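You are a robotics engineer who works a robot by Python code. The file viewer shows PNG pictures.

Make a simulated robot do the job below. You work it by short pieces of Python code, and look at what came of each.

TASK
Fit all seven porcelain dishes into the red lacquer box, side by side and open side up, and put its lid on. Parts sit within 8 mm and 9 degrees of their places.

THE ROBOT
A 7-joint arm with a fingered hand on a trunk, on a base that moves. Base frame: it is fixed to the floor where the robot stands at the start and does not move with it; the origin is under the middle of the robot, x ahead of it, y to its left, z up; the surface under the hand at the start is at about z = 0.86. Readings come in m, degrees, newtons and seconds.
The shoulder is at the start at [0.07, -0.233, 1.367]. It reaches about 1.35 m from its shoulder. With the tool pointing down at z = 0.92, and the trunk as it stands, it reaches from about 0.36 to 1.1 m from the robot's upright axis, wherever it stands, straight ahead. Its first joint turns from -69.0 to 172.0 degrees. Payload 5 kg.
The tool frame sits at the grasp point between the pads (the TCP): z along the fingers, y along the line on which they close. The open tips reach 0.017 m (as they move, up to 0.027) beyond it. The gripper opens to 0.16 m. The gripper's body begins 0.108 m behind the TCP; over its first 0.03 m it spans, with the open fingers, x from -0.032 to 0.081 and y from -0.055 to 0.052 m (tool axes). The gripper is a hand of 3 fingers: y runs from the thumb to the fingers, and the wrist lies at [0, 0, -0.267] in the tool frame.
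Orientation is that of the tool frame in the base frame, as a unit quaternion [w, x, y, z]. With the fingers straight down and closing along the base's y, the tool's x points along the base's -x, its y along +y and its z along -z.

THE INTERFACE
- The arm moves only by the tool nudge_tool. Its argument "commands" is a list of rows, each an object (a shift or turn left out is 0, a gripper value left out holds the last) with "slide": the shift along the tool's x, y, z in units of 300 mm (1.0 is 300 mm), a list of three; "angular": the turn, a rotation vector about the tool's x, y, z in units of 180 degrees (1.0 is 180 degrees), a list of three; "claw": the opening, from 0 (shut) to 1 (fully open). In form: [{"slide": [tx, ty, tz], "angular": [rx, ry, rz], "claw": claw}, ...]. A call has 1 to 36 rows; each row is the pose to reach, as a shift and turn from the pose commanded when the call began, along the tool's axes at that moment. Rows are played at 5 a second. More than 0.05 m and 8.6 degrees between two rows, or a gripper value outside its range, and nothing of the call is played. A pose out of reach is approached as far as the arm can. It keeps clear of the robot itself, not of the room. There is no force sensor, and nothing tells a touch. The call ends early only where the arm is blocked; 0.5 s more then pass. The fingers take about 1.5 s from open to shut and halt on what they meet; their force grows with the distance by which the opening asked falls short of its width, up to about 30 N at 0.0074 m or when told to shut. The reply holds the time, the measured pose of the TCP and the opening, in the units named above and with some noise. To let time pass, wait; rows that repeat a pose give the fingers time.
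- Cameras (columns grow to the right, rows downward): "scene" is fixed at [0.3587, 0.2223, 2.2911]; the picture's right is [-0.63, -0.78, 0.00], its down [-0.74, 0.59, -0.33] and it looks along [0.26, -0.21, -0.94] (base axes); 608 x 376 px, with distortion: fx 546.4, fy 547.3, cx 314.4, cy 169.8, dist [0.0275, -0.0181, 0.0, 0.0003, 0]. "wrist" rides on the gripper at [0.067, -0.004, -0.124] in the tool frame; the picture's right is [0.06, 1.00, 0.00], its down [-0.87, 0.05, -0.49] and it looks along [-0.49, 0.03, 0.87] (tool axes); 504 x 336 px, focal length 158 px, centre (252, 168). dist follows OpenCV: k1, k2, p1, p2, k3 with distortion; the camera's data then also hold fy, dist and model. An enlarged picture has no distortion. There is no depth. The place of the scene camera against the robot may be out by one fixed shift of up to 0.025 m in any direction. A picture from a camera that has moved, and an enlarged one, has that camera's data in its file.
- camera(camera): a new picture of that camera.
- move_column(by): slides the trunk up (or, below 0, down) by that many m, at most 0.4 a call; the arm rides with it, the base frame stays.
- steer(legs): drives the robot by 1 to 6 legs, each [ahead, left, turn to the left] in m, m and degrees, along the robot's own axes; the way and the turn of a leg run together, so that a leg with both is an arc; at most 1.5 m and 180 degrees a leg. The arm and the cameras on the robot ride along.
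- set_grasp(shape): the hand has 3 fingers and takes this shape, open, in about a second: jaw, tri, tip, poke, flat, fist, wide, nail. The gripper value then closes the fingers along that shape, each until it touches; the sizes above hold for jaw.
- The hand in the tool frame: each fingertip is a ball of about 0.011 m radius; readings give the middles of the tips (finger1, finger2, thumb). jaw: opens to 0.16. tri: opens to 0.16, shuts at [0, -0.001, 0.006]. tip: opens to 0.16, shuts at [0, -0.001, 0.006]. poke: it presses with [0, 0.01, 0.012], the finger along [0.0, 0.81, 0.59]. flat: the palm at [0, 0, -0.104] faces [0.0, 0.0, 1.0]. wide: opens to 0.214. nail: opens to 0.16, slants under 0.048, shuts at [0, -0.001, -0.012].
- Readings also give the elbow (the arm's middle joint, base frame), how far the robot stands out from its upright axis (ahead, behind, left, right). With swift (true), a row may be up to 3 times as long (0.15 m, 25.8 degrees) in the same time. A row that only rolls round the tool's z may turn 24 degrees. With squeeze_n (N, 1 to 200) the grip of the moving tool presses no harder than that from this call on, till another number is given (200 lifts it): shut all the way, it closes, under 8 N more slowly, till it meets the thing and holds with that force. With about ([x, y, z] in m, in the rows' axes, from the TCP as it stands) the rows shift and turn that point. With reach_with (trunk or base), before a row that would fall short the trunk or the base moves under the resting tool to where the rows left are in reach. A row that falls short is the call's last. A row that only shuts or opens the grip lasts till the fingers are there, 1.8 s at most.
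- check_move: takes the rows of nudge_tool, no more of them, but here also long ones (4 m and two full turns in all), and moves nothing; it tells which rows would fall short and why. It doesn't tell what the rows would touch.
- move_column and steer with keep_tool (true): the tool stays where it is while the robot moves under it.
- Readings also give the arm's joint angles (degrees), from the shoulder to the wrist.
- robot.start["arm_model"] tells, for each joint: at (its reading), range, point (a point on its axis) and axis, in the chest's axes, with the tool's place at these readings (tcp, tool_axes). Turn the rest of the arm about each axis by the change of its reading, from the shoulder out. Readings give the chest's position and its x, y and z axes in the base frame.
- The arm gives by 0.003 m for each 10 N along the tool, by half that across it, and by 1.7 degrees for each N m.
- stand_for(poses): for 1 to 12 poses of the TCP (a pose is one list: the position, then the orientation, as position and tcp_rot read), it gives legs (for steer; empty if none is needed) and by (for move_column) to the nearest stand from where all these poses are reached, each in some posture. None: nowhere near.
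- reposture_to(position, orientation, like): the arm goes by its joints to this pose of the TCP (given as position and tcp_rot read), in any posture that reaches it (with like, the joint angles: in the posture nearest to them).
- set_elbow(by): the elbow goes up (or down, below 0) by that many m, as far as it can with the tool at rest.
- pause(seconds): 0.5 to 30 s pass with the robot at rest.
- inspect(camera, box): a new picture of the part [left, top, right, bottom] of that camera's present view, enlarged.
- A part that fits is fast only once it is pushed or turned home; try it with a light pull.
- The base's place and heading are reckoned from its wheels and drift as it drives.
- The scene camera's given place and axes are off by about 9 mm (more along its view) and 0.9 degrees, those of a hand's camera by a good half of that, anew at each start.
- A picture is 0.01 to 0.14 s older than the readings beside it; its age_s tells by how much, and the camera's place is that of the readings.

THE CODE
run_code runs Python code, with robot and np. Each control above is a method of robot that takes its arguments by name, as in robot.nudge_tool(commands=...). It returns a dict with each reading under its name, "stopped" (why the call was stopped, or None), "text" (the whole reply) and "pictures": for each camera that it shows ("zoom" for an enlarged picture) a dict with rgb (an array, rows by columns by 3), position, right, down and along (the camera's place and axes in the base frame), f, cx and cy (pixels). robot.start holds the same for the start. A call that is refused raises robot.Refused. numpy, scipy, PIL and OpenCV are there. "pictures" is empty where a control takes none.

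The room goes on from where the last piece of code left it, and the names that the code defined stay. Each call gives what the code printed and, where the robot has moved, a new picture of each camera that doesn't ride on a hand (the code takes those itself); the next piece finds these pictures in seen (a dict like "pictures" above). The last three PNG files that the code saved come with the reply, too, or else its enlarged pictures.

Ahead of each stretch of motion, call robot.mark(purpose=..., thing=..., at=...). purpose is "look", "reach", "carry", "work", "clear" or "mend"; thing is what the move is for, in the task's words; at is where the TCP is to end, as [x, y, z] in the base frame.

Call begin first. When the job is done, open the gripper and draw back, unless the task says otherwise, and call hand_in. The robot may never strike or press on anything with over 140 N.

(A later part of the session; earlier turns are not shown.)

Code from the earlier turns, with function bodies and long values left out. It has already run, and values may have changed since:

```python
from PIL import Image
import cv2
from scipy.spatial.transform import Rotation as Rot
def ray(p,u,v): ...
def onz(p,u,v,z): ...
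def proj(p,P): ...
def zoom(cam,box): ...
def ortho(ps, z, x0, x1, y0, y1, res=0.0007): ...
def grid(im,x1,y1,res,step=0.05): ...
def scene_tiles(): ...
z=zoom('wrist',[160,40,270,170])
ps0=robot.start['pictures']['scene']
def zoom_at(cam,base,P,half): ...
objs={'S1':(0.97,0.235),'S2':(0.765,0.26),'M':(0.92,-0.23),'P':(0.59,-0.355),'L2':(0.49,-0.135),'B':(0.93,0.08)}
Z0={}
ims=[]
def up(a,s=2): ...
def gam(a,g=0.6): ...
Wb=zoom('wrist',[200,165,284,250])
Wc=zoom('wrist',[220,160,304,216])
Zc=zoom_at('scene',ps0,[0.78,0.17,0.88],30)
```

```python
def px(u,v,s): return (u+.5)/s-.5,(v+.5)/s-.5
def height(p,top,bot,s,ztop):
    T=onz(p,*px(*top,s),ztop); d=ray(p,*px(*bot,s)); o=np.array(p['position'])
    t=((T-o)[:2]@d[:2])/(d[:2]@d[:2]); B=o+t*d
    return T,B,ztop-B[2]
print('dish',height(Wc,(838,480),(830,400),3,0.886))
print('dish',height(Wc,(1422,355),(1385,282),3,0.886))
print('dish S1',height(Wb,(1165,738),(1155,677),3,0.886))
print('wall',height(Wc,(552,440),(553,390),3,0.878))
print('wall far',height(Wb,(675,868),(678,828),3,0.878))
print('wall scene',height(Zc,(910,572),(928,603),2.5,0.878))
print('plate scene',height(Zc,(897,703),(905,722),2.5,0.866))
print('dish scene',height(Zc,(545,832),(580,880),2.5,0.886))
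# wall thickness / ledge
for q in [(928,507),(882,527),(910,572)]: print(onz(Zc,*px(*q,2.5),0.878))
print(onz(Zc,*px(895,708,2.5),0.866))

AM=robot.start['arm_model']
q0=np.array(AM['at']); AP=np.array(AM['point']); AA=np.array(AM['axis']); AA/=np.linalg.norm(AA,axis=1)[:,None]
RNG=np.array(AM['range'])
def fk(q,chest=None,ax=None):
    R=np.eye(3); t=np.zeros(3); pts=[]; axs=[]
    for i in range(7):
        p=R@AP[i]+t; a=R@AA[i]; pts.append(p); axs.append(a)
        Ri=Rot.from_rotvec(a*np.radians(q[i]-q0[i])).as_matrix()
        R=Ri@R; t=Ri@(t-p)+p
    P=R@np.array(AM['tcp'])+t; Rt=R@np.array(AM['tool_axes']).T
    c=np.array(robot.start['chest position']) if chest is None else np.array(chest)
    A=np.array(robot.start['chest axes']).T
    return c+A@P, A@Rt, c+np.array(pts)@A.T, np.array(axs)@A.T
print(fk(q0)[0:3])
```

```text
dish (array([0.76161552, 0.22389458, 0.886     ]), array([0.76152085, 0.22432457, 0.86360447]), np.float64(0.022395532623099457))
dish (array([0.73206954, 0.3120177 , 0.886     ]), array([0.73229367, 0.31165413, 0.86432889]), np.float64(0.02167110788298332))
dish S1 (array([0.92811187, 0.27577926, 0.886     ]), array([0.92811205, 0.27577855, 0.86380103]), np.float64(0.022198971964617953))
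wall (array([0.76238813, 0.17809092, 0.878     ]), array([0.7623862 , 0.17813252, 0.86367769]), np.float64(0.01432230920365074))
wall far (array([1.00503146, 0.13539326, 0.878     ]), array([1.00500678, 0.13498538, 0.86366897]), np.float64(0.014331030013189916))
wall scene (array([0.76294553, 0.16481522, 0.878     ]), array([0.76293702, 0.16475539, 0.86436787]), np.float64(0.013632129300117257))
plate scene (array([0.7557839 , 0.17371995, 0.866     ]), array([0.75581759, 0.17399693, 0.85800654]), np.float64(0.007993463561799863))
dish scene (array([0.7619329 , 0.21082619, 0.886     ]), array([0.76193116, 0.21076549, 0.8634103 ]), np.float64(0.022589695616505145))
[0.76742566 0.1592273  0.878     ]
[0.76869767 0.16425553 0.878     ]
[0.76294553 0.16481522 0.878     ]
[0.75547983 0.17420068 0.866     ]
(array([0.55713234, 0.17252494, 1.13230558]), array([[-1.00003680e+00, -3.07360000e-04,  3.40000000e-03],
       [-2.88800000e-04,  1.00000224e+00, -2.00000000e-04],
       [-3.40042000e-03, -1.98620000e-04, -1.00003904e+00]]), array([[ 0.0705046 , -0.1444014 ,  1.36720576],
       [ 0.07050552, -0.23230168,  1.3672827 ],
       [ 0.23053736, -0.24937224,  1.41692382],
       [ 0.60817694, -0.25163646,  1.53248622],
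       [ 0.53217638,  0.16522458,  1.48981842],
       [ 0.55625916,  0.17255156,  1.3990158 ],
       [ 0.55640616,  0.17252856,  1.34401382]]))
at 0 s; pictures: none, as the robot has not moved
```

```python
from scipy.optimize import least_squares
from scipy.ndimage import map_coordinates, gaussian_filter, gaussian_filter1d
# unit shapes (CCW), origin at centroid; edge0 = hypotenuse/long side, along +x at the bottom
def _c(v): v=np.array(v,float); return v-v.mean(0)
UNIT={'L':_c([(0,0),(1,0),(.5,.5)]),'S':_c([(0,0),(.5,0),(.25,.25)]),'M':_c([(0,0),(.5**.5,0),(.5**.5/2,.5**.5/2)]),
      'Q':_c(np.array([(0,0),(1,0),(1,1),(0,1)])*.125**.5),'P':_c([(0,0),(.5,0),(.25,.25),(-.25,.25)])}
def inset(V,d):
    n=len(V); E=np.roll(V,-1,0)-V; E=E/np.linalg.norm(E,axis=1)[:,None]; N=np.c_[-E[:,1],E[:,0]]
    c=(N*V).sum(1)+d
    return np.array([np.linalg.solve(np.array([N[i-1],N[i]]),[c[i-1],c[i]]) for i in range(n)])
def R2(a): a=np.radians(a); return np.array([[np.cos(a),-np.sin(a)],[np.sin(a),np.cos(a)]])
def poly(kind,pose,L,d): return inset(UNIT[kind]*L,d)@R2(pose[2]).T+np.array(pose[:2])
def init_pose(kind,pts,L=0.24,d=0.004):
    U=inset(UNIT[kind]*L,d); pts=np.array(pts); best=None
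    for rev in (0,1):
      for s in range(len(U)):
        Q=np.roll(pts[::-1] if rev else pts,s,0); a=U-U.mean(0); b=Q-Q.mean(0)
        th=np.degrees(np.arctan2((a[:,0]*b[:,1]-a[:,1]*b[:,0]).sum(),(a*b).sum()))
        e=np.abs(a@R2(th).T-b).sum()
        if best is None or e<best[0]: best=(e,[*(Q.mean(0)-R2(th)@U.mean(0)),th])
    return best[1]
def o2w(c,r): return [1.1-r*0.0007,0.5-c*0.0007]
P0={'S1':init_pose('S',[o2w(381,100),o2w(425,203),o2w(322,246)]),
    'S2':init_pose('S',[o2w(328,430),o2w(424,480),o2w(277,528)]),
    'M':init_pose('M',[o2w(1101,148),o2w(1066,375),o2w(970,245)]),
    'P':init_pose('P',[o2w(1115,795),o2w(1228,783),o2w(1328,654),o2w(1217,667)]),
    'L2':init_pose('L',[o2w(747,808),o2w(1075,812),o2w(909,975)]),
    'L1':init_pose('L',[o2w(690+18,602),o2w(492+18,714),o2w(598+18,918)])}
print(P0)
def green(rgb):
    f=gaussian_filter(rgb.astype(float),(0.7,0.7,0))
    return (f[...,1]-f[...,0])/(f[...,1]+f[...,0]+30), f
def edge_pts(p,A,B,nrm,search,trim=(0.008,0.008),step=0.002,mode='gw'):
    """A,B 3D ends, nrm 3D inward normal. returns pixel points"""
    if '_g' not in p: p['_g'],p['_f']=green(p['rgb'])
    g=p['_g']; f=p['_f']; h,w=g.shape
    ln=np.linalg.norm(B-A); out=[]
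    s=np.arange(-search,search+1e-9,0.0001)
    for t in np.arange(trim[0],ln-trim[1],step):
        C=A+(B-A)*t/ln; uv,Z=proj(p,C+s[:,None]*nrm)
        if Z.min()<0.02 or uv[:,0].min()<1 or uv[:,1].min()<1 or uv[:,0].max()>w-2 or uv[:,1].max()>h-2: continue
        if mode=='gw':
            v=map_coordinates(g,[uv[:,1],uv[:,0]],order=1); v=gaussian_filter1d(v,2,mode='nearest')
            br=map_coordinates(f[...,1],[uv[:,1],uv[:,0]],order=1)
            k=10
            sc=np.full(len(s),-1.); sc[k:-k]=v[:-2*k]-v[2*k:]
            sc[k:-k]*=(br[k:-k]>70)&(v[:-2*k]>0.025)
            i=int(np.argmax(sc))
            if sc[i]<0.025 or i<=k or i>=len(s)-k-1: continue
            mid=(v[i-k]+v[i+k])/2; j=i-k+int(np.argmax(v[i-k:i+k+1]<mid))
            fr=(v[j-1]-mid)/(v[j-1]-v[j]+1e-12); out.append(uv[j-1]+(uv[j]-uv[j-1])*fr)
    return np.array(out).reshape(-1,2)
def dish_edges(p,V3,nz,search,**kw):
    obs=[]; n=len(V3)
    for i in range(n):
        A,B=V3[i],V3[(i+1)%n]; e=(B-A)/np.linalg.norm(B-A); nr=np.cross(nz,e)
        obs.append(edge_pts(p,A,B,nr,search,trim=(0.011,0.011),**kw))
    return obs
def rays(p,uv):
    uv=np.asarray(uv,float).reshape(-1,2)
    x=(uv[:,0]-p['cx'])/p['f']; y=(uv[:,1]-p['cy'])/p.get('fy',p['f'])
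    return np.c_[x,y,np.ones(len(x))]
def camR(p):
    M=np.array([p['right'],p['down'],p['along']],float).T; U,_,Vt=np.linalg.svd(M); return U@Vt
def line_res(o,Rc,r,A,B):
    # signed distance (m) at the line between ray and 3D line
    d=r@Rc.T; e=(B-A)/np.linalg.norm(B-A); n=np.cross(d,e); n/=np.linalg.norm(n,axis=1)[:,None]
    return n@(A-o)
def z3(V,z): return np.c_[V,np.full(len(V),z)]
Z0['L2']=zoom_at('scene',ps0,[0.49,-0.135,0.89],66)
for k in ['S1','S2','M','P','L2']:
    p=Z0[k]; pose=np.array(P0[k]); kind=k[0]; d=0.0065; zr=0.886
    pose[:2]=np.array(p['position'][:2])+(pose[:2]-p['position'][:2])*(2.2911-zr)/(2.2911-0.89)
    for srch in (0.006,0.003,0.0025):
        ob=dish_edges(p,z3(poly(kind,pose,0.24,d),zr),np.array([0,0,1.]),srch)
        def res(x):
            V=z3(poly(kind,x[:3],0.24,x[3]),zr)
            return np.concatenate([line_res(np.array(p['position']),camR(p),rays(p,ob[i]),V[i],V[(i+1)%len(V)]) for i in range(len(V)) if len(ob[i])])*1000
        s=least_squares(res,[*pose,d],loss='soft_l1',f_scale=0.2,x_scale=[.001,.001,1,.001]); pose=s.x[:3]; d=s.x[3]
    print(k,s.x.round(4),[len(o) for o in ob],np.median(np.abs(s.fun)).round(3)); P0[k]=pose
```

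```text
{'S1': [np.float64(0.9721932715945893), np.float64(0.2375238982398089), np.float64(157.94574228959704)], 'S2': [np.float64(0.7637229679621583), np.float64(0.2596613598384515), np.float64(-72.20945506247685)], 'M': [np.float64(0.920682642045167), np.float64(-0.23273884799267028), np.float64(-8.641815759600004)], 'P': [np.float64(0.5926750000000001), np.float64(-0.3554), np.float64(141.685109296894)], 'L2': [np.float64(0.4952809906874443), np.float64(-0.13724284311339352), np.float64(89.3023689736014)], 'L1': [np.float64(0.5785130773451308), np.float64(0.07131731748941204), np.float64(-16.37962928422651)]}
S1 [9.749000e-01 2.373000e-01 1.588223e+02 3.000000e-03] [42, 27, 27] 0.03
S2 [ 7.65300e-01  2.54000e-01 -7.18859e+01  5.90000e-03] [39, 25, 0] 0.031
M [ 9.2360e-01 -2.3330e-01 -8.4597e+00  3.1000e-03] [67, 44, 44] 0.029
P [ 5.935000e-01 -3.584000e-01  1.417545e+02  2.900000e-03] [45, 28, 45, 28] 0.047
L2 [ 4.95000e-01 -1.37800e-01  8.96092e+01  2.80000e-03] [103, 70, 70] 0.05
at 0 s; pictures: 046_zoom.png
```

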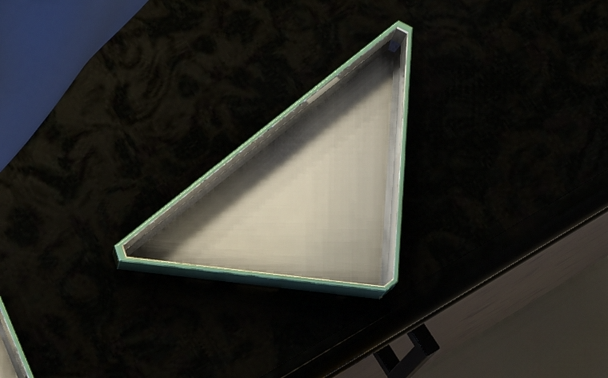

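```python
P0['S2']=np.array([0.7653,0.2585,-72.])
def fit_scene(k,p,pose,d=0.003,zr=0.886,L=0.24,srchs=(0.004,0.003,0.0025),free_d=True):
    kind=k[0]
    for srch in srchs:
        ob=dish_edges(p,z3(poly(kind,pose,L,d),zr),np.array([0,0,1.]),srch)
        def res(x):
            V=z3(poly(kind,x[:3],L,x[3]),zr)
            return np.r_[np.concatenate([line_res(np.array(p['position']),camR(p),rays(p,ob[i]),V[i],V[(i+1)%len(V)]) for i in range(len(V)) if len(ob[i])])*1000,(x[3]-d)*1000*(0.05 if free_d else 100)]
        s=least_squares(res,[*pose,d],loss='soft_l1',f_scale=0.2,x_scale=[.001,.001,1,.001]); pose=s.x[:3]
    print(k,s.x.round(4),[len(o) for o in ob],np.median(np.abs(s.fun)).round(3)); return pose,ob
P0['S2'],_=fit_scene('S2',Z0['S2'],P0['S2'])
def profile(p,A,B,nrm,s):
    ts=np.linspace(0.25,0.75,40); out=[]
    for t in ts:
        uv,_=proj(p,A+(B-A)*t+s[:,None]*nrm)
        out.append([map_coordinates(p['rgb'][...,c].astype(float),[uv[:,1],uv[:,0]],order=1) for c in range(3)])
    return np.mean(out,0).T
s=np.arange(-0.004,0.003,0.00025)
for k,i in [('S1',0),('S1',2),('M',0),('P',0),('P',2),('L2',0)]:
    V=z3(poly(k[0],P0[k],0.24,0.003),0.886); A,B=V[i],V[(i+1)%len(V)]; e=(B-A)/np.linalg.norm(B-A)
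    print(k,i,profile(Z0[k],A,B,np.cross([0,0,1],e),s)[:,1].round().astype(int))
print((s*1000).round(2))
ims=[];ZB=[]
for (x,y) in [(1.005,0.12),(0.972,-0.115),(0.765,0.16),(0.815,-0.09)]:
    p=zoom_at('scene',ps0,[x,y,0.878],25); ZB.append(p)
    o=gam(ortho([p],0.878,x-0.025,x+0.025,y-0.035,y+0.035,0.0001)[:500,:700],0.7)
    ims.append(grid(o,x+0.025,y+0.035,0.0001,0.01))
Image.fromarray(np.vstack([np.hstack(ims[0:2]),np.hstack(ims[2:4])])).save('a.png')
```

```text
S2 [ 7.6590e-01  2.6150e-01 -7.1878e+01  3.0000e-03] [42, 27, 27] 0.041
S1 0 [ 10   9   9   9   8   8  20  48  85 122 145 156 163 169 175 183 195 208
 211 200 184 174 173 174 174 172 171 170]
S1 2 [ 29  29  29  27  27  44  81 130 168 183 182 179 175 170 165 165 166 158
 140 127 124 126 126 124 121 119 116 112]
M 0 [ 17  17  17  16  16  26  56 104 155 192 211 216 217 217 219 227 239 241
 227 203 185 180 182 183 182 180 179 177]
P 0 [ 97  99 103 120 153 193 224 242 251 254 249 238 225 219 220 218 203 181
 166 164 168 171 172 173 174 175 177 178]
P 2 [ 16  16  16  17  16  15  24  53 100 154 195 215 222 228 237 247 253 255
 255 254 250 243 238 237 237 238 237 236]
L2 0 [  8   9  24  54  97 142 178 200 205 197 179 164 159 161 160 152 137 124
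 117 115 115 113 110 107 104 103 102  98]
[-4.   -3.75 -3.5  -3.25 -3.   -2.75 -2.5  -2.25 -2.   -1.75 -1.5  -1.25
 -1.   -0.75 -0.5  -0.25  0.    0.25  0.5   0.75  1.    1.25  1.5   1.75
  2.    2.25  2.5   2.75]
at 0 s; pictures: a.png
```

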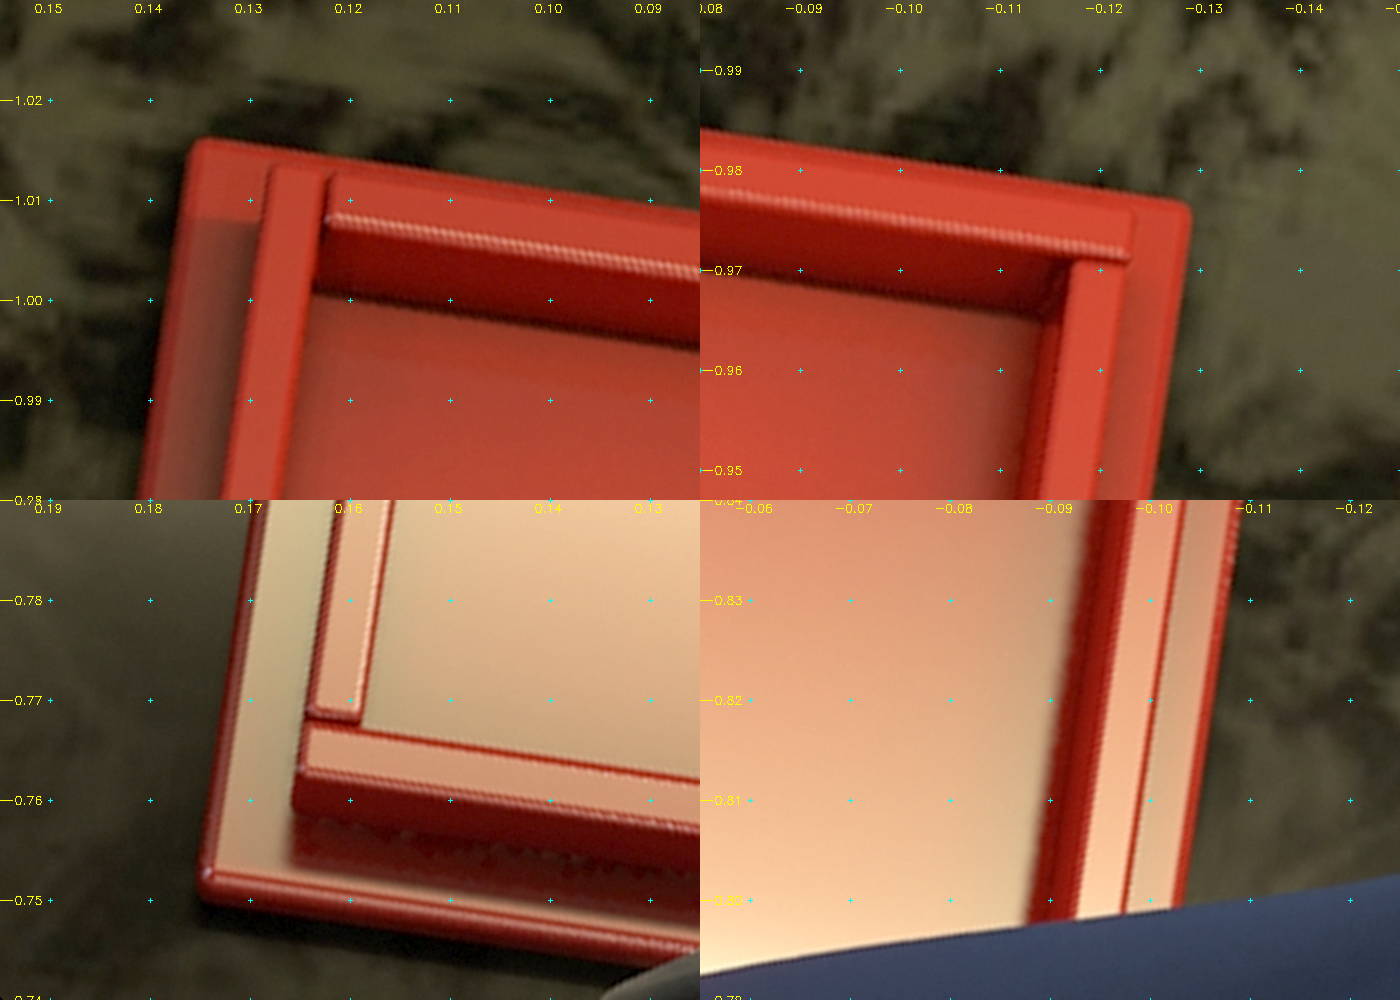

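```python
UPZ=np.array([0,0,1.])
STOPS=[]   # each: dict(base=wrist pic, pics={name:pic}, rd=readings)
def wrist_stop(rd):
    b=robot.camera(camera='wrist')['pictures']['wrist']
    st=dict(base=b,pics={},rd=rd,id=len(STOPS)); STOPS.append(st); return st
def zoom_pts(cam,base,P,margin=6,minw=None):
    uv,Z=proj(base,P); h,w=base['rgb'].shape[:2]
    if Z.min()<0.02: return None
    lo=np.maximum(uv.min(0)-margin,0); hi=np.minimum(uv.max(0)+margin,[w,h])
    if (hi-lo).min()<4: return None
    c=(lo+hi)/2; hw=max((hi-lo)[0]/2,(hi-lo)[1]/2*w/h,w/12 if minw is None else minw/2); hh=hw*h/w
    c=np.clip(c,[hw,hh],[w-hw,h-hh])
    return zoom(cam,[c[0]-hw,c[1]-hh,c[0]+hw,c[1]+hh])
st=wrist_stop(robot.start)
for k in ['S1','S2','P','L2','L1']:
    st['pics'][k]=zoom_pts('wrist',st['base'],z3(poly(k[0],P0[k],0.24,0.001),0.886),margin=10)
PW={}
for k in ['S1','S2','P','L2','L1']:
    p=st['pics'][k]; pose=np.array(P0[k])+[0.002,0.012 if k!='L1' else 0.002,0]
    PW[k],_=fit_scene(k,p,pose,srchs=(0.008,0.005,0.003))
t1=zoom('wrist',[100,125,184,181]); t2=zoom('wrist',[315,125,405,185])
st['pics']['thumb']=t1; st['pics']['fing']=t2
rd=robot.start; Rt=Rot.from_quat(np.roll(rd['tcp_rot'],-1)).as_matrix()
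ims=[]
for p in (t1,t2):
    im=gam(up(p['rgb'],2),0.5).copy()
    for tp in [[0.015,0.091,0.006],[-0.015,0.091,0.006],[0,-0.092,0.005]]:
        C=np.array(rd['position'])+Rt@tp; d=C-p['position']; d/=np.linalg.norm(d); a=np.cross(d,UPZ); a/=np.linalg.norm(a); b=np.cross(d,a)
        th=np.linspace(0,2*np.pi,60); uv,_=proj(p,C+0.011*(np.cos(th)[:,None]*a+np.sin(th)[:,None]*b))
        for q in uv: cv2.circle(im,(int(q[0]*2),int(q[1]*2)),1,(255,0,0),-1)
    ims.append(im)
Image.fromarray(np.vstack(ims)).save('a.png')
```

```text
S1 [9.728000e-01 2.492000e-01 1.587256e+02 3.300000e-03] [42, 27, 27] 0.049
S2 [ 7.65200e-01  2.74400e-01 -7.15385e+01  3.20000e-03] [38, 27, 27] 0.066
P [ 5.936000e-01 -3.509000e-01  1.415256e+02  2.300000e-03] [45, 28, 45, 28] 0.029
L2 [ 4.93800e-01 -1.26200e-01  8.94553e+01  2.20000e-03] [102, 69, 69] 0.096
L1 [ 5.81000e-01  8.34000e-02 -1.73716e+01  3.00000e-03] [44, 53, 0] 0.083
at 0 s; pictures: a.png
```

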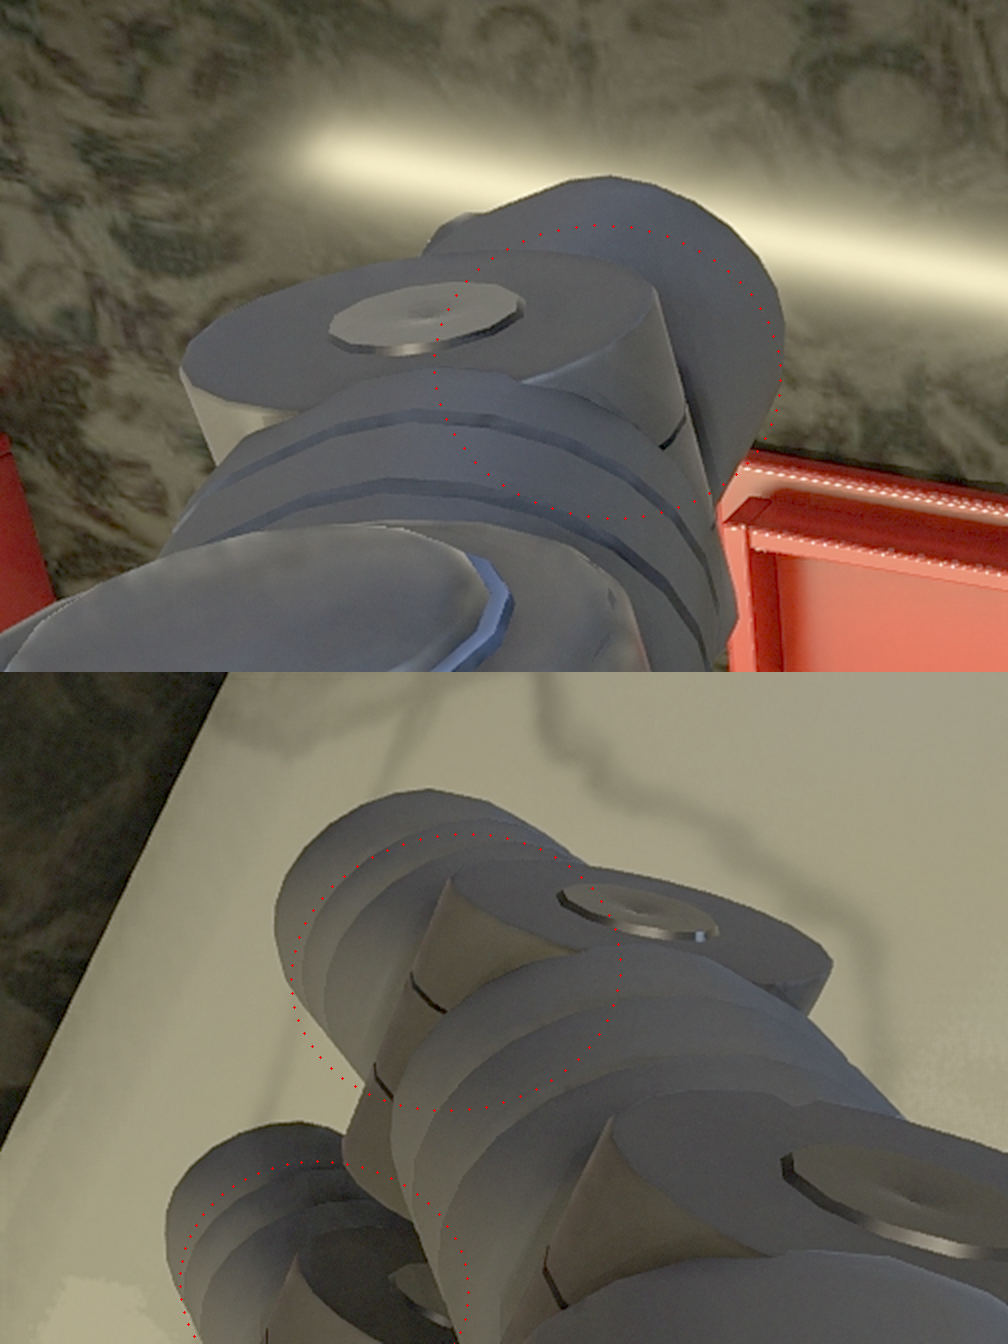

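```python
PW['L1'],_=fit_scene('L1',st['pics']['L1'],np.array([0.581,0.087,-17.4]),srchs=(0.006,0.004,0.003))
def Rhead(h):
    # tool pointing down, tool x heading h (deg)
    c,s=np.cos(np.radians(h)),np.sin(np.radians(h))
    return np.array([[c,s,0],[s,-c,0],[0,0,-1.]])
def Rof(rd): return Rot.from_quat(np.roll(rd['tcp_rot'],-1)).as_matrix()
def head_of(R): return np.degrees(np.arctan2(R[1,0],R[0,0]))%360
CMD=dict(P=np.array(robot.start['position'],float),R=Rhead(180),h=180.,claw=1.0)
def row(P,R,claw=None):
    r=dict(slide=[float(a) for a in CMD['R'].T@(np.array(P)-CMD['P'])/0.3],angular=[float(a) for a in Rot.from_matrix(CMD['R'].T@R).as_rotvec()/np.pi])
    if claw is not None: r['claw']=float(np.clip(claw,0,1))
    return r
def chk(wps):
    return robot.check_move(commands=[row(w[:3],Rhead(w[3])) for w in wps])['text']
print(chk([(0.535,0.115,0.96,208),(0.535,0.115,0.885,208),(0.535,0.115,0.95,208),(0.80,-0.03,0.95,216),(0.80,-0.03,0.89,216),(0.80,-0.03,0.95,216),
 (0.475,-0.07,0.95,225),(0.475,-0.07,0.885,225),(0.475,-0.07,0.95,225),(0.94,0.07,0.95,216),(0.94,0.07,0.89,216),(0.94,0.07,0.95,216),
 (0.95,0.245,0.95,294),(0.95,0.245,0.885,294),(0.95,0.245,0.95,294),(0.91,0.11,0.95,306),(0.91,0.11,0.89,306)]))
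print(chk([(0.6,0,0.96,230),(0.6,-0.39,0.95,277),(0.6,-0.39,0.885,277),(0.8,-0.3,1.0,240),(0.885,-0.2,0.885,216),(0.84,-0.42,0.92,216)]))
```

```text
L1 [ 5.79100e-01  8.53000e-02 -1.68926e+01  2.40000e-03] [96, 57, 69] 0.167
every row is in reach
fingertips at the last pose, as now bent (base frame): [[0.845, 0.046, 0.883], [0.827, 0.07, 0.883], [0.983, 0.165, 0.885]]
every row is in reach
fingertips at the last pose, as now bent (base frame): [[0.774, -0.355, 0.913], [0.798, -0.337, 0.913], [0.893, -0.494, 0.914]]
at 0 s; pictures: scene
```

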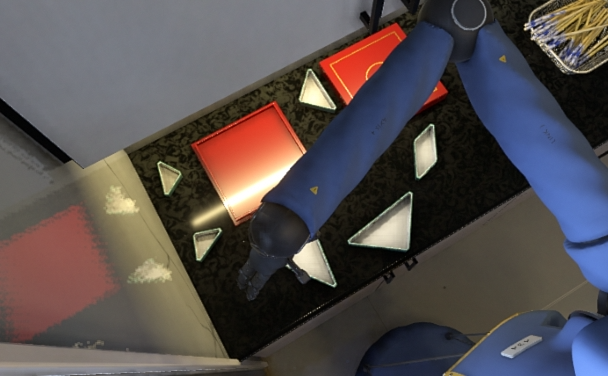

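```python
def make_rows(wps,claw=None,v=0.22,w=38.,blend=0.03,acc=0.5,claw_span=(0,1),minrows=2):
    """wps: list of (x,y,z,heading) with continuous headings; rounded corners, smooth speed"""
    pts=np.array([[*CMD['P'],CMD['h']]]+[list(a) for a in wps],float)
    sc=np.array([1,1,1,v/w]); Q=pts*sc
    path=[Q[0]]
    for i in range(1,len(Q)-1):
        a,b,c=Q[i-1],Q[i],Q[i+1]; la=np.linalg.norm(b-a); lc=np.linalg.norm(c-b)
        if la<1e-9 or lc<1e-9: continue
        ra=min(blend,la*(0.5 if i>1 else 0.7)); rc=min(blend,lc*(0.5 if i<len(Q)-2 else 0.7))
        A=b+(a-b)*ra/la; C=b+(c-b)*rc/lc
        for t in np.linspace(0,1,12): path.append((1-t)**2*A+2*t*(1-t)*b+t*t*C)
    path.append(Q[-1]); path=np.array(path)
    S=np.r_[0,np.cumsum(np.linalg.norm(np.diff(path,axis=0),axis=1))]; T=S[-1]
    vv=min(v,np.sqrt(max(T,1e-6)*acc)); ta=vv/acc; tt=T/vv+ta
    n=max(minrows,int(np.ceil(tt/0.2))); out=[]
    for k in range(1,n+1):
        t=tt*k/n
        s=0.5*acc*t*t if t<ta else (T-0.5*acc*(tt-t)**2 if t>tt-ta else 0.5*acc*ta*ta+vv*(t-ta))
        q=np.array([np.interp(s,S,path[:,j]) for j in range(4)])/sc
        if k==n: q=pts[-1]
        cl=None
        if claw is not None:
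            f=np.clip((k/n-claw_span[0])/(claw_span[1]-claw_span[0]),0,1); cl=CMD['claw']+(claw-CMD['claw'])*f
        out.append((q,cl))
    return out
LOG=[]
def play(seq,**kw):
    assert len(seq)<=36,len(seq)
    rows=[row(q[:3],Rhead(q[3])@CMD.get('T',np.eye(3)),cl) for q,cl in seq]
    r=robot.nudge_tool(commands=rows,**kw)
    q,cl=seq[-1]
    CMD.update(P=np.array(q[:3]),h=float(q[3]),R=Rhead(q[3])@CMD.get('T',np.eye(3)))
    for _,cl in seq:
        if cl is not None: CMD['claw']=cl
    e=(np.array(r['position'])-CMD['P'])*1000; er=np.degrees(Rot.from_matrix(CMD['R'].T@Rof(r)).as_rotvec())
    print('t',r['time'],'n',len(rows),'stopped',r['stopped'],'pos',r['position'],'err mm',e.round(1),'rot err',er.round(2),'w',r['gripper_width'],'j',r['joint angles'])
    LOG.append((dict(CMD),r)); return r
def go(wps,claw=None,squeeze=None,**kw):
    return play(make_rows(wps,claw,**kw),**({} if squeeze is None else dict(squeeze_n=squeeze)))
DOUT=0.0008; WALL=0.003
def grip_pt(kind,pose,e,frac,L=0.24):
    V=poly(kind,pose,L,DOUT+WALL/2); A,B=V[e],V[(e+1)%len(V)]
    return A+(B-A)*frac, np.degrees(np.arctan2(*(B-A)[::-1]))%360
g,h=grip_pt('L',PW['L1'],2,0.35); print(g,h)
robot.mark(purpose='reach',thing='large triangular porcelain dish',at=[float(g[0]),float(g[1]),0.885])
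r=go([(g[0],g[1],1.0,h)],claw=0.35)
print(r['text']); print(r['pictures'].keys())
st=wrist_stop(r)
Image.fromarray(up(st['base']['rgb'],3)).save('a.png')
```

```text
[0.55141164 0.13205411] 208.10739087112046
t 2.9 n 8 stopped None pos [0.5498, 0.1327, 0.9997] err mm [-1.6  0.6 -0.3] rot err [-0.06  0.22 -0.02] w 0.0562 j [106.9, 6.1, -108.9, 117.2, -67.4, 7.5, 81.6]
time: 2.9
position: [0.5498, 0.1327, 0.9997]
tcp_rot: [-0.002, -0.243, 0.97, 0.0]
gripper_width: 0.0562
shape: jaw
fingertips: [[0.015, 0.0378, 0.0069], [-0.0157, 0.0379, 0.006], [0.0005, -0.0396, 0.0035]]
joint angles: [106.9, 6.1, -108.9, 117.2, -67.4, 7.5, 81.6]
elbow: [0.6105, -0.2567, 1.5195]
joints allow a turn about the tool's z of: [90.0, -260.0]
trunk travel left (down, up): [-0.757, 0.183]
robot x, y, heading: [-0.0008, 0.0007, 0.0]
stands out: [0.704, 0.28, 0.28, 0.351]
chest position: [0.0067, -0.0011, 1.3664]
chest axes: [[1.0, 0.0, -0.0045], [0.0, 1.0, 0.0015], [0.0045, -0.0015, 1.0]]
dict_keys([])
at 3 s; pictures: scene, a.png
```

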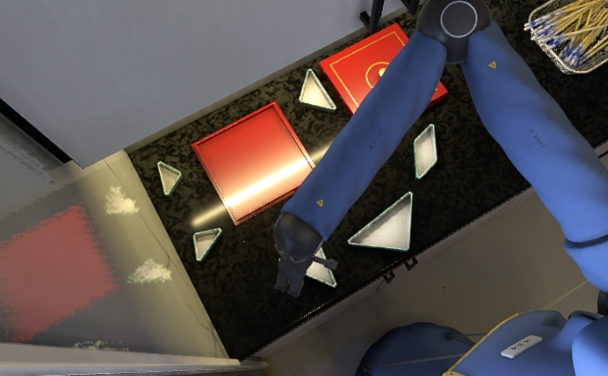

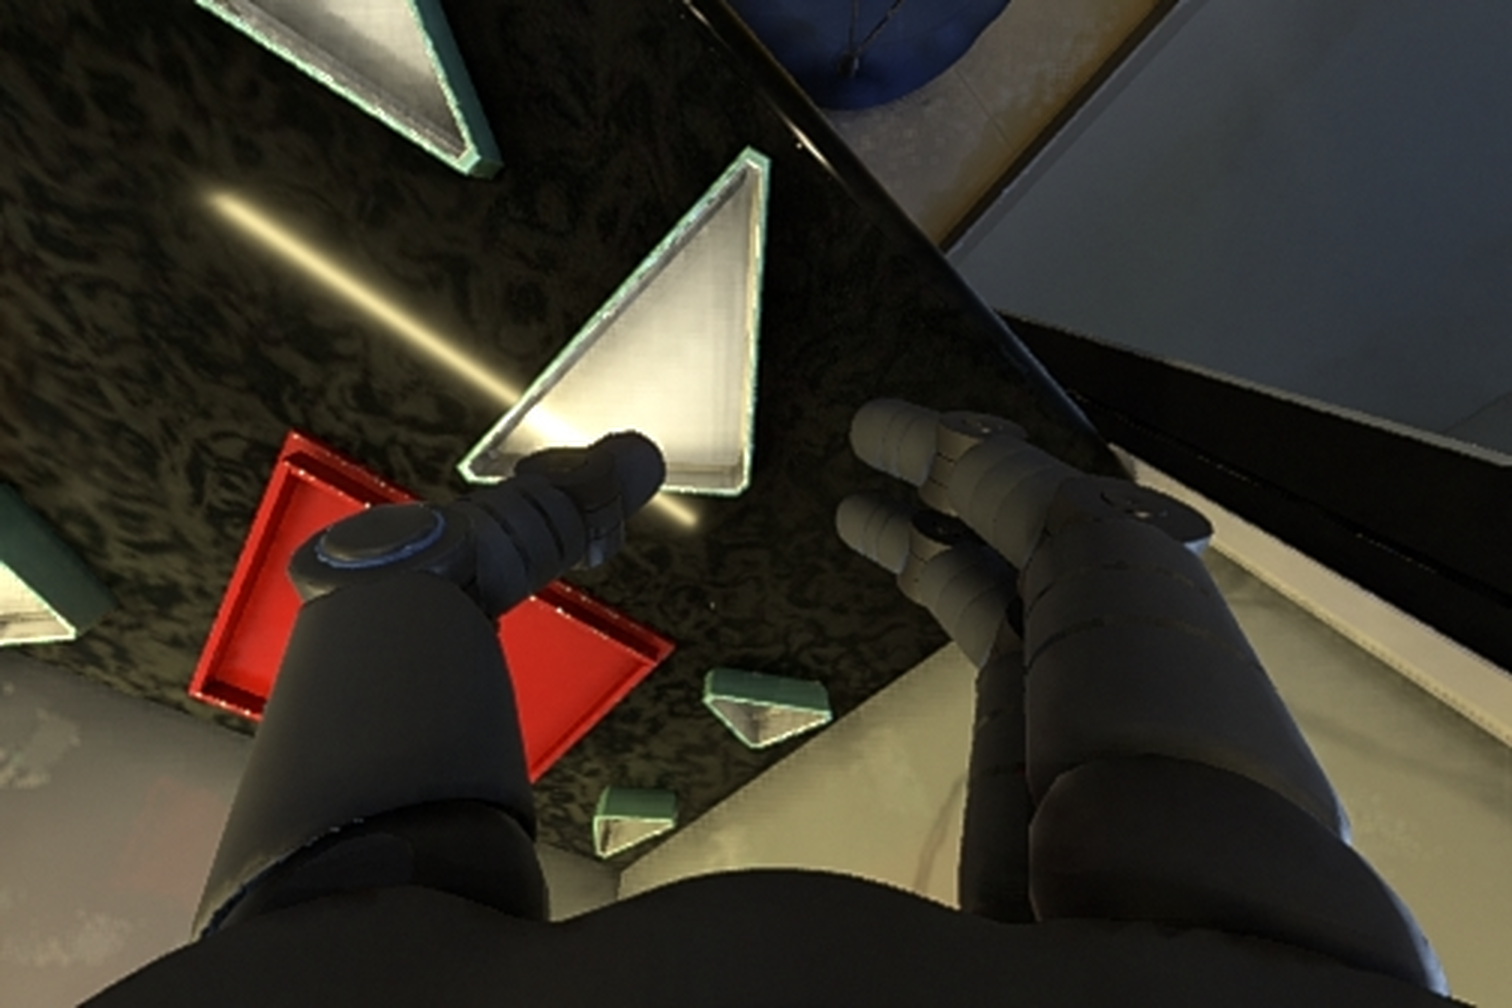

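```python
for k in ['S1','S2','L1','L2']:
    st['pics'][k]=zoom_pts('wrist',st['base'],z3(poly(k[0],PW[k],0.24,0.001),0.886),margin=10)
st['pics']['thumb']=zoom('wrist',[160,125,244,181]); st['pics']['fing']=zoom('wrist',[255,125,345,190])
def tips_nom(c): return np.array([[0.015,0.011+0.08*c,0.006],[-0.015,0.011+0.08*c,0.006],[0,-0.012-0.08*c,0.005]])
# nominal mount from the readings
for s_ in STOPS:
    Rt=Rof(s_['rd']); print(Rt.T@(np.array(s_['base']['position'])-s_['rd']['position']), (Rt.T@camR(s_['base'])).T.round(4).tolist())
ims=[]
for nm in ('thumb','fing'):
    ims.append(gam(up(st['pics'][nm]['rgb'],2),0.6))
Image.fromarray(np.vstack(ims)).save('a.png')
Image.fromarray(up(st['pics']['L1']['rgb'],3)).save('b.png')
```

```text
[ 0.0662577  -0.00421887 -0.12437656] [[0.0606, 0.9982, 0.0031], [-0.8691, 0.0543, -0.4917], [-0.491, 0.0271, 0.8708]]
[ 0.06513467 -0.00500461 -0.12425312] [[0.0624, 0.9981, -0.0015], [-0.8686, 0.0536, -0.4926], [-0.4916, 0.0321, 0.8702]]
at 3 s; pictures: a.png, b.png
```

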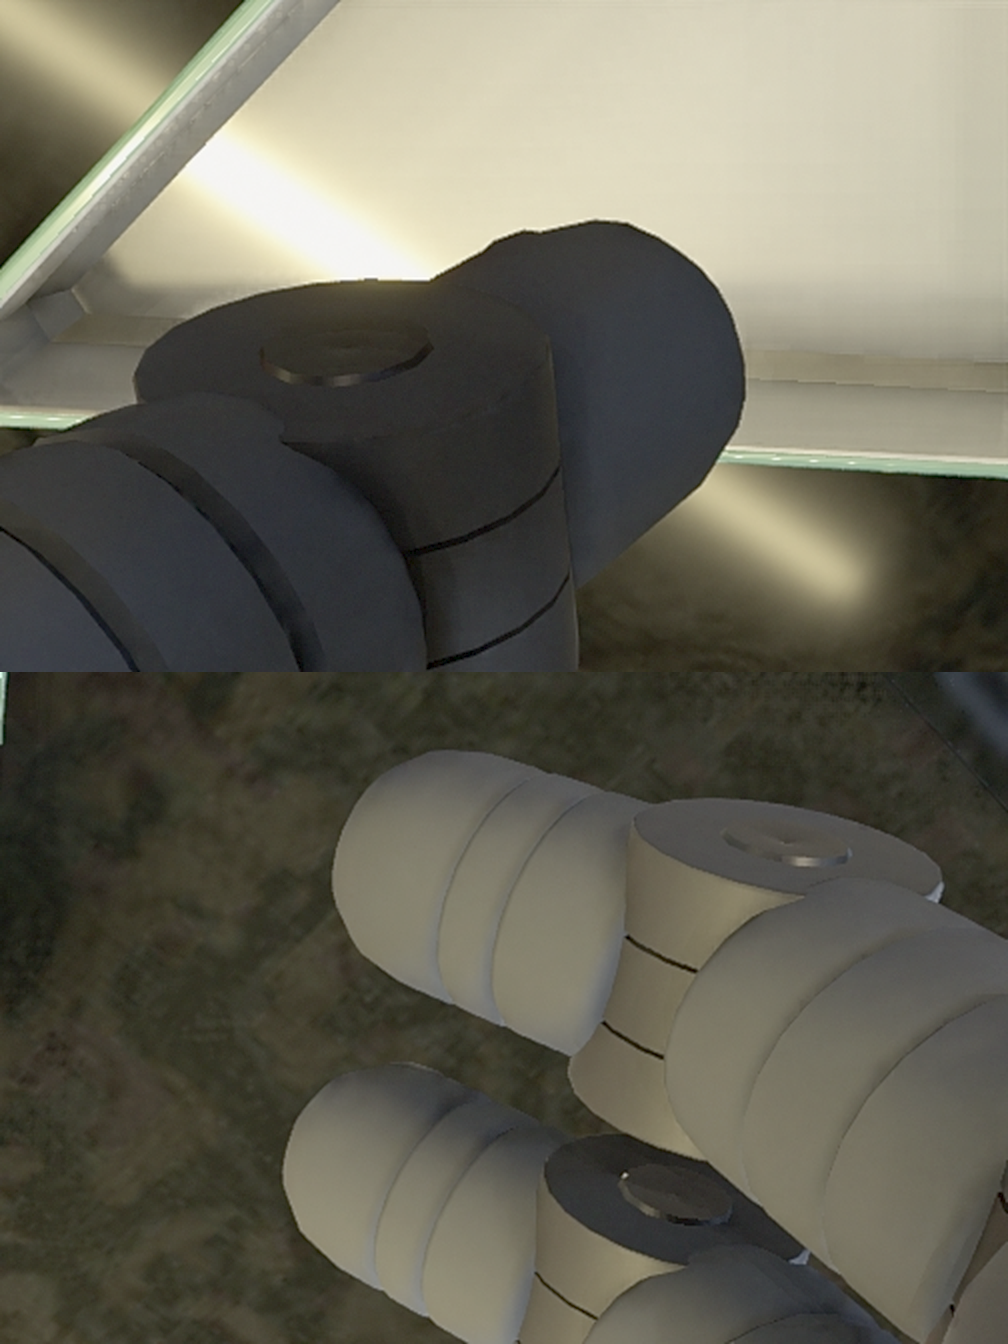

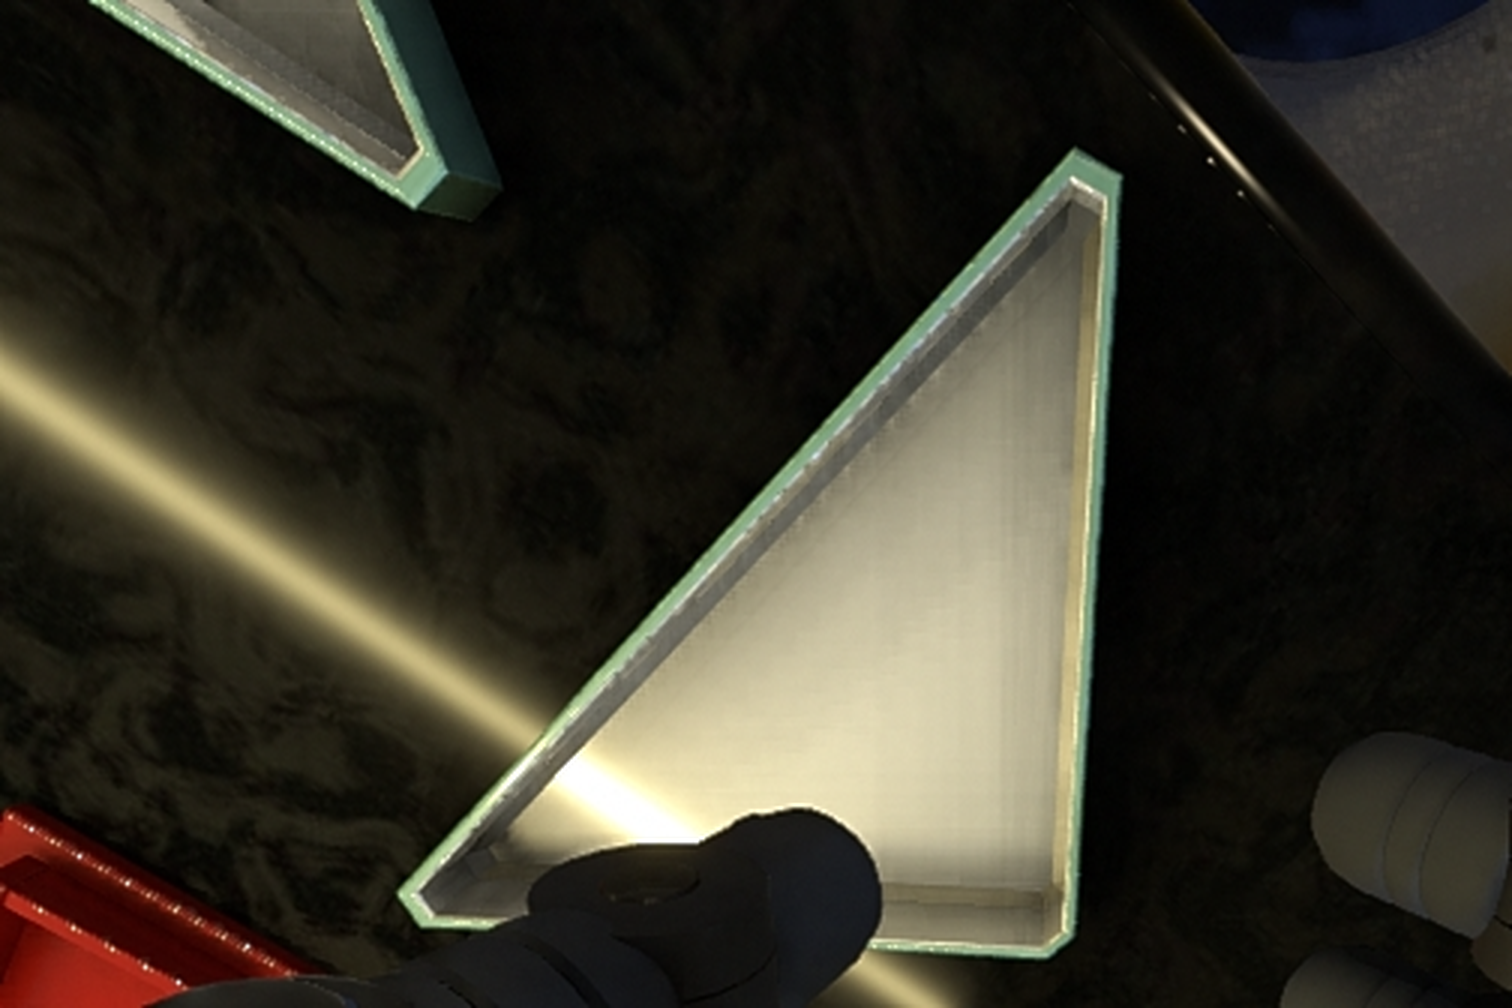

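```python
def rv(v): return Rot.from_rotvec(np.radians(v)).as_matrix()
def lg(R): return np.degrees(Rot.from_matrix(R).as_rotvec())
M0R=Rot.from_matrix([Rof(s_['rd']).T@camR(s_['base']) for s_ in STOPS]).mean().as_matrix(); M0t=np.array([0.067,-0.004,-0.124])
PAR={'m0':np.zeros(6),'m1':np.zeros(6),'sc':np.zeros(6),'geo':np.array([240.5,3.0,886.]),'tipr':np.array([11.,11.,0.,0.])}
# pose params in mm/deg
def stop_pose(par,i):
    s_=STOPS[i]; x=par.get('st%d'%i,np.zeros(6))
    return np.array(s_['rd']['position'])+x[:3]/1000, Rof(s_['rd'])@rv(x[3:])
def mount(par): return M0t+par['m1'][:3]/1000, M0R@rv(par['m1'][3:])
SCo=np.array(ps0['position']); SCR=camR(ps0)
def cam_pose(par,c):
    if c=='scene': return SCo+par['sc'][:3]/1000, SCR@rv(par['sc'][3:])
    if c=='tool': return mount(par)
    P,R=stop_pose(par,c); t,M=mount(par); return P+R@t, R@M
def fixp(p,c,par=None):
    o,R=cam_pose(PAR if par is None else par,c)
    if '_g' not in p: p['_g'],p['_f']=green(p['rgb'])
    q=dict(p); q.update(position=o,right=R[:,0],down=R[:,1],along=R[:,2]); return q
def dishV(par,name,d=None):
    x=par[name]; L,d0,zr=par['geo']/1000; d=d0 if d is None else d
    if len(x)==3: return z3(poly(name[0],[x[0]/1000,x[1]/1000,x[2]],L,d),zr),UPZ
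    R=rv([x[4],x[5],0])@rv([0,0,x[2]])
    return z3(inset(UNIT[name[0]]*L,d),0)@R.T+np.array([x[0],x[1],x[3]])/1000,R[:,2]
OBS={}; TIP=[]
def observe(p,c,name,srch=0.003,par=None):
    par=PAR if par is None else par
    V,nz=dishV(par,name); ob=dish_edges(fixp(p,c,par),V,nz,srch)
    return [rays(p,o) for o in ob]
def res_dish(par,c,name,ob):
    o,R=cam_pose(par,c); V,_=dishV(par,name); out=[]
    for i,r in enumerate(ob):
        if len(r)>=4:
            sig=(0.12 if c=='scene' else 0.06+0.35*np.linalg.norm(V.mean(0)-o))*np.sqrt(len(r)/3)
            out.append(line_res(o,R,r,V[i],V[(i+1)%len(V)])*1000/sig)
    return np.concatenate(out) if out else np.zeros(0)
def clean(ob,tol=0.8,p=None):
    out=[]
    for r in ob:
        if len(r)<5: out.append(r[:0]); continue
        f=p['f']; X=r[:,:2]*f; best=None; rs=np.random.RandomState(0)
        for _ in range(60):
            a,b=X[rs.choice(len(X),2,replace=False)]; n=np.array([a[1]-b[1],b[0]-a[0]]); n/=np.linalg.norm(n)+1e-9
            ok=np.abs((X-a)@n)<tol
            if best is None or ok.sum()>best.sum(): best=ok
        out.append(r[best] if best.sum()>=5 else r[:0])
    return out
def tip_edges(p,C,angs,srch=0.004):
    q=fixp(p,'tool'); d=C-q['position']; d/=np.linalg.norm(d); a=q['right']-d*(d@q['right']); a/=np.linalg.norm(a); b=np.cross(d,a)
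    s=np.arange(-srch,srch,0.00005); out=[]; f=np.log(p['_f']+8)
    for t in np.radians(angs):
        uv,_=proj(q,C+(0.011+s)[:,None]*(np.cos(t)*a-np.sin(t)*b))
        v=np.array([map_coordinates(f[...,c],[uv[:,1],uv[:,0]],order=1,mode='nearest') for c in range(3)])
        g=np.linalg.norm(gaussian_filter1d(v,3,axis=1,order=1),axis=0); out.append(uv[np.argmax(g)])
    return np.array(out)
def res_tip(par,k,C,r):
    o,R=mount(par); d=r@R.T; d/=np.linalg.norm(d,axis=1)[:,None]
    C=C+(np.array([0,par['tipr'][2],par['tipr'][3]])/1000 if k==2 else 0)
    return (np.linalg.norm(np.cross(d,C-o),axis=1)*1000-par['tipr'][int(k==2)])/(0.25*np.sqrt(len(r)/3))
def priors(par,keys):
    out=[]
    if 'm1' in keys: out+=[par['m1']/[4,4,4,.5,.5,.5],par['m0']/[.3,.3,.3,.2,.2,.2],(par['tipr']-[11,11,0,0])/[.4,.4,.4,.4]]
    if 'sc' in keys: out+=[par['sc']/[15,15,20,.8,.8,.8]]
    if 'geo' in keys: out+=[(par['geo']-[240.5,3,886])/[3,1,6]]
    for i,s_ in enumerate(STOPS):
        k='st%d'%i
        if k in keys:
            P,R=stop_pose(par,i); out.append(par[k]/[.5,.5,.5,.12,.12,.12])
            out.append((P+R@(M0t+par['m0'][:3]/1000)-s_['base']['position'])*1000/SIGC[0])
            out.append(lg(camR(s_['base']).T@R@M0R@rv(par['m0'][3:]))/SIGC[1])
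    return out
SIGC=[0.5,0.12]
def solve(keys,obs=None,extra=None,tips=True,verbose=True):
    obs=OBS if obs is None else obs
    sz=[len(PAR[k]) for k in keys]; ix=np.r_[0,np.cumsum(sz)]
    def unp(x):
        par=dict(PAR)
        for k,a,b in zip(keys,ix[:-1],ix[1:]): par[k]=x[a:b]
        return par
    def res(x):
        par=unp(x); out=priors(par,keys)
        for (c,name,*_),ob in obs.items(): out.append(res_box(par,c,name,ob) if name[0]=='B' else res_dish(par,c,name,ob))
        if tips and 'm1' in keys: out+=[res_tip(par,*t) for t in TIP]
        if extra: out.append(extra(par))
        return np.concatenate(out)
    s=least_squares(res,np.concatenate([PAR[k] for k in keys]),loss='soft_l1',f_scale=1.5,max_nfev=30)
    PAR.update(unp(s.x))
    sd=np.sqrt(np.diag(np.linalg.pinv(s.jac.T@s.jac)))
    if verbose:
        print('cost',round(s.cost,1),'n',len(s.fun))
        for k,a,b in zip(keys,ix[:-1],ix[1:]):
            if verbose==2 or not k.startswith('st'): print(k,PAR[k].round(2),'+-',sd[a:b].round(2))
    return s
for k in ['S1','S2','P','L2','L1']: PAR[k]=np.array(PW[k])*[1000,1000,1]
PAR['M']=np.array(P0['M'])*[1000,1000,1]+[0,10,0]
def raw_obs(k,p,pose,srchs=(0.006,0.004,0.003)):
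    pose,ob=fit_scene(k,p,pose,srchs=srchs); return clean([rays(p,o) for o in ob],p=p)
for k in ['S1','S2','M','P','L2']: OBS[('scene',k)]=raw_obs(k,Z0[k],P0[k],(0.003,))
for k in ['S1','S2','P','L2','L1']: OBS[(0,k)]=raw_obs(k,STOPS[0]['pics'][k],PW[k],(0.003,))
for k in ['S1','S2','L1']: OBS[(1,k)]=raw_obs(k,STOPS[1]['pics'][k],PW[k],(0.008,0.005,0.003))
PAR['st0']=np.zeros(6); PAR['st1']=np.zeros(6)
PAR['m1'][:]=[-3,0.5,0,0,0,0]
ims=[]
for i,c in ((0,1.0),(1,0.35)):
    T=tips_nom(c)
    for nm,ks in (('thumb',[2]),('fing',[0,1])):
        p=STOPS[i]['pics'][nm]; im=gam(p['rgb'],0.6).copy()
        for k in ks:
            an=np.arange(-15,100,5) if k==2 else np.arange(85,200,5)
            uv=tip_edges(p,T[k],an,0.0025); TIP.append((k,T[k],rays(p,uv)))
            for q in uv: cv2.circle(im,(int(round(q[0])),int(round(q[1]))),1,(255,0,0),-1)
        ims.append(im)
Image.fromarray(up(np.vstack([np.hstack(ims[:2]),np.hstack(ims[2:])]),1.5)).save('a.png')
s=solve(['m0','m1','sc','geo','tipr','st0','st1','S1','S2','M','P','L1','L2'],verbose=2)
for (c,n),ob in OBS.items(): print(c,n,np.abs(res_dish(PAR,c,n,ob)).mean().round(2),end='; ')
print([np.abs(res_tip(PAR,*t)).mean().round(2) for t in TIP])
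```

```text
S1 [9.749000e-01 2.373000e-01 1.588274e+02 3.000000e-03] [42, 27, 27] 0.03
S2 [ 7.65900e-01  2.61500e-01 -7.18792e+01  3.00000e-03] [42, 27, 27] 0.04
M [ 9.2360e-01 -2.3330e-01 -8.4646e+00  3.1000e-03] [67, 44, 44] 0.034
P [ 5.935000e-01 -3.584000e-01  1.417533e+02  2.900000e-03] [45, 28, 45, 28] 0.046
L2 [ 4.95000e-01 -1.37800e-01  8.96076e+01  2.80000e-03] [102, 69, 69] 0.044
S1 [9.728000e-01 2.492000e-01 1.587284e+02 3.300000e-03] [42, 27, 27] 0.049
S2 [ 7.65200e-01  2.74400e-01 -7.15335e+01  3.20000e-03] [38, 27, 27] 0.072
P [ 5.936000e-01 -3.509000e-01  1.415267e+02  2.300000e-03] [45, 28, 45, 28] 0.028
L2 [ 4.93800e-01 -1.26200e-01  8.94565e+01  2.20000e-03] [102, 69, 69] 0.095
L1 [ 5.79100e-01  8.53000e-02 -1.68936e+01  2.40000e-03] [96, 57, 69] 0.167
S1 [9.782000e-01 2.503000e-01 1.589484e+02 3.100000e-03] [42, 27, 27] 0.037
S2 [ 7.68600e-01  2.75000e-01 -7.13111e+01  3.20000e-03] [42, 27, 27] 0.065
L1 [ 5.83000e-01  8.53000e-02 -1.69243e+01  2.60000e-03] [91, 25, 69] 0.097
cost 73.4 n 2060
m0 [-0.24 -0.11 -0.08 -0.02 -0.03  0.  ] +- [0.32 0.28 0.26 0.11 0.11 0.1 ]
m1 [-2.71  0.64 -1.79 -0.35  0.16  0.26] +- [0.33 0.45 0.47 0.1  0.11 0.12]
sc [-9.84 24.03  2.61  0.61 -0.1   0.24] +- [3.5  2.97 4.47 0.12 0.14 0.15]
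geo [243.56   3.25 887.42] +- [1.18 0.08 1.36]
tipr [10.74 11.51  1.49  0.02] +- [0.24 0.32 0.54 0.37]
st0 [ 0.44 -0.32  0.18  0.03 -0.05 -0.05] +- [0.38 0.35 0.37 0.08 0.09 0.08]
st1 [ 0.48  0.26  0.02 -0.08  0.11  0.01] +- [0.41 0.35 0.36 0.09 0.09 0.08]
S1 [982.88 253.07 158.73] +- [2.1  1.27 0.19]
S2 [772.04 278.15 -71.94] +- [1.26 0.89 0.19]
M [ 930.3  -220.27   -8.76] +- [2.15 1.95 0.18]
P [ 597.25 -343.93  141.49] +- [1.54 2.16 0.17]
L1 [584.06  88.29 -17.12] +- [0.62 0.54 0.16]
L2 [ 498.86 -121.4    89.39] +- [0.94 1.24 0.16]
scene S1 0.14; scene S2 0.15; scene M 0.11; scene P 0.2; scene L2 0.12; 0 S1 0.13; 0 S2 0.18; 0 P 0.09; 0 L2 0.1; 0 L1 0.33; 1 S1 0.09; 1 S2 0.24; 1 L1 0.25; [np.float64(0.15), np.float64(0.32), np.float64(0.14), np.float64(0.26), np.float64(0.24), np.float64(0.2)]
at 3 s; pictures: a.png
```

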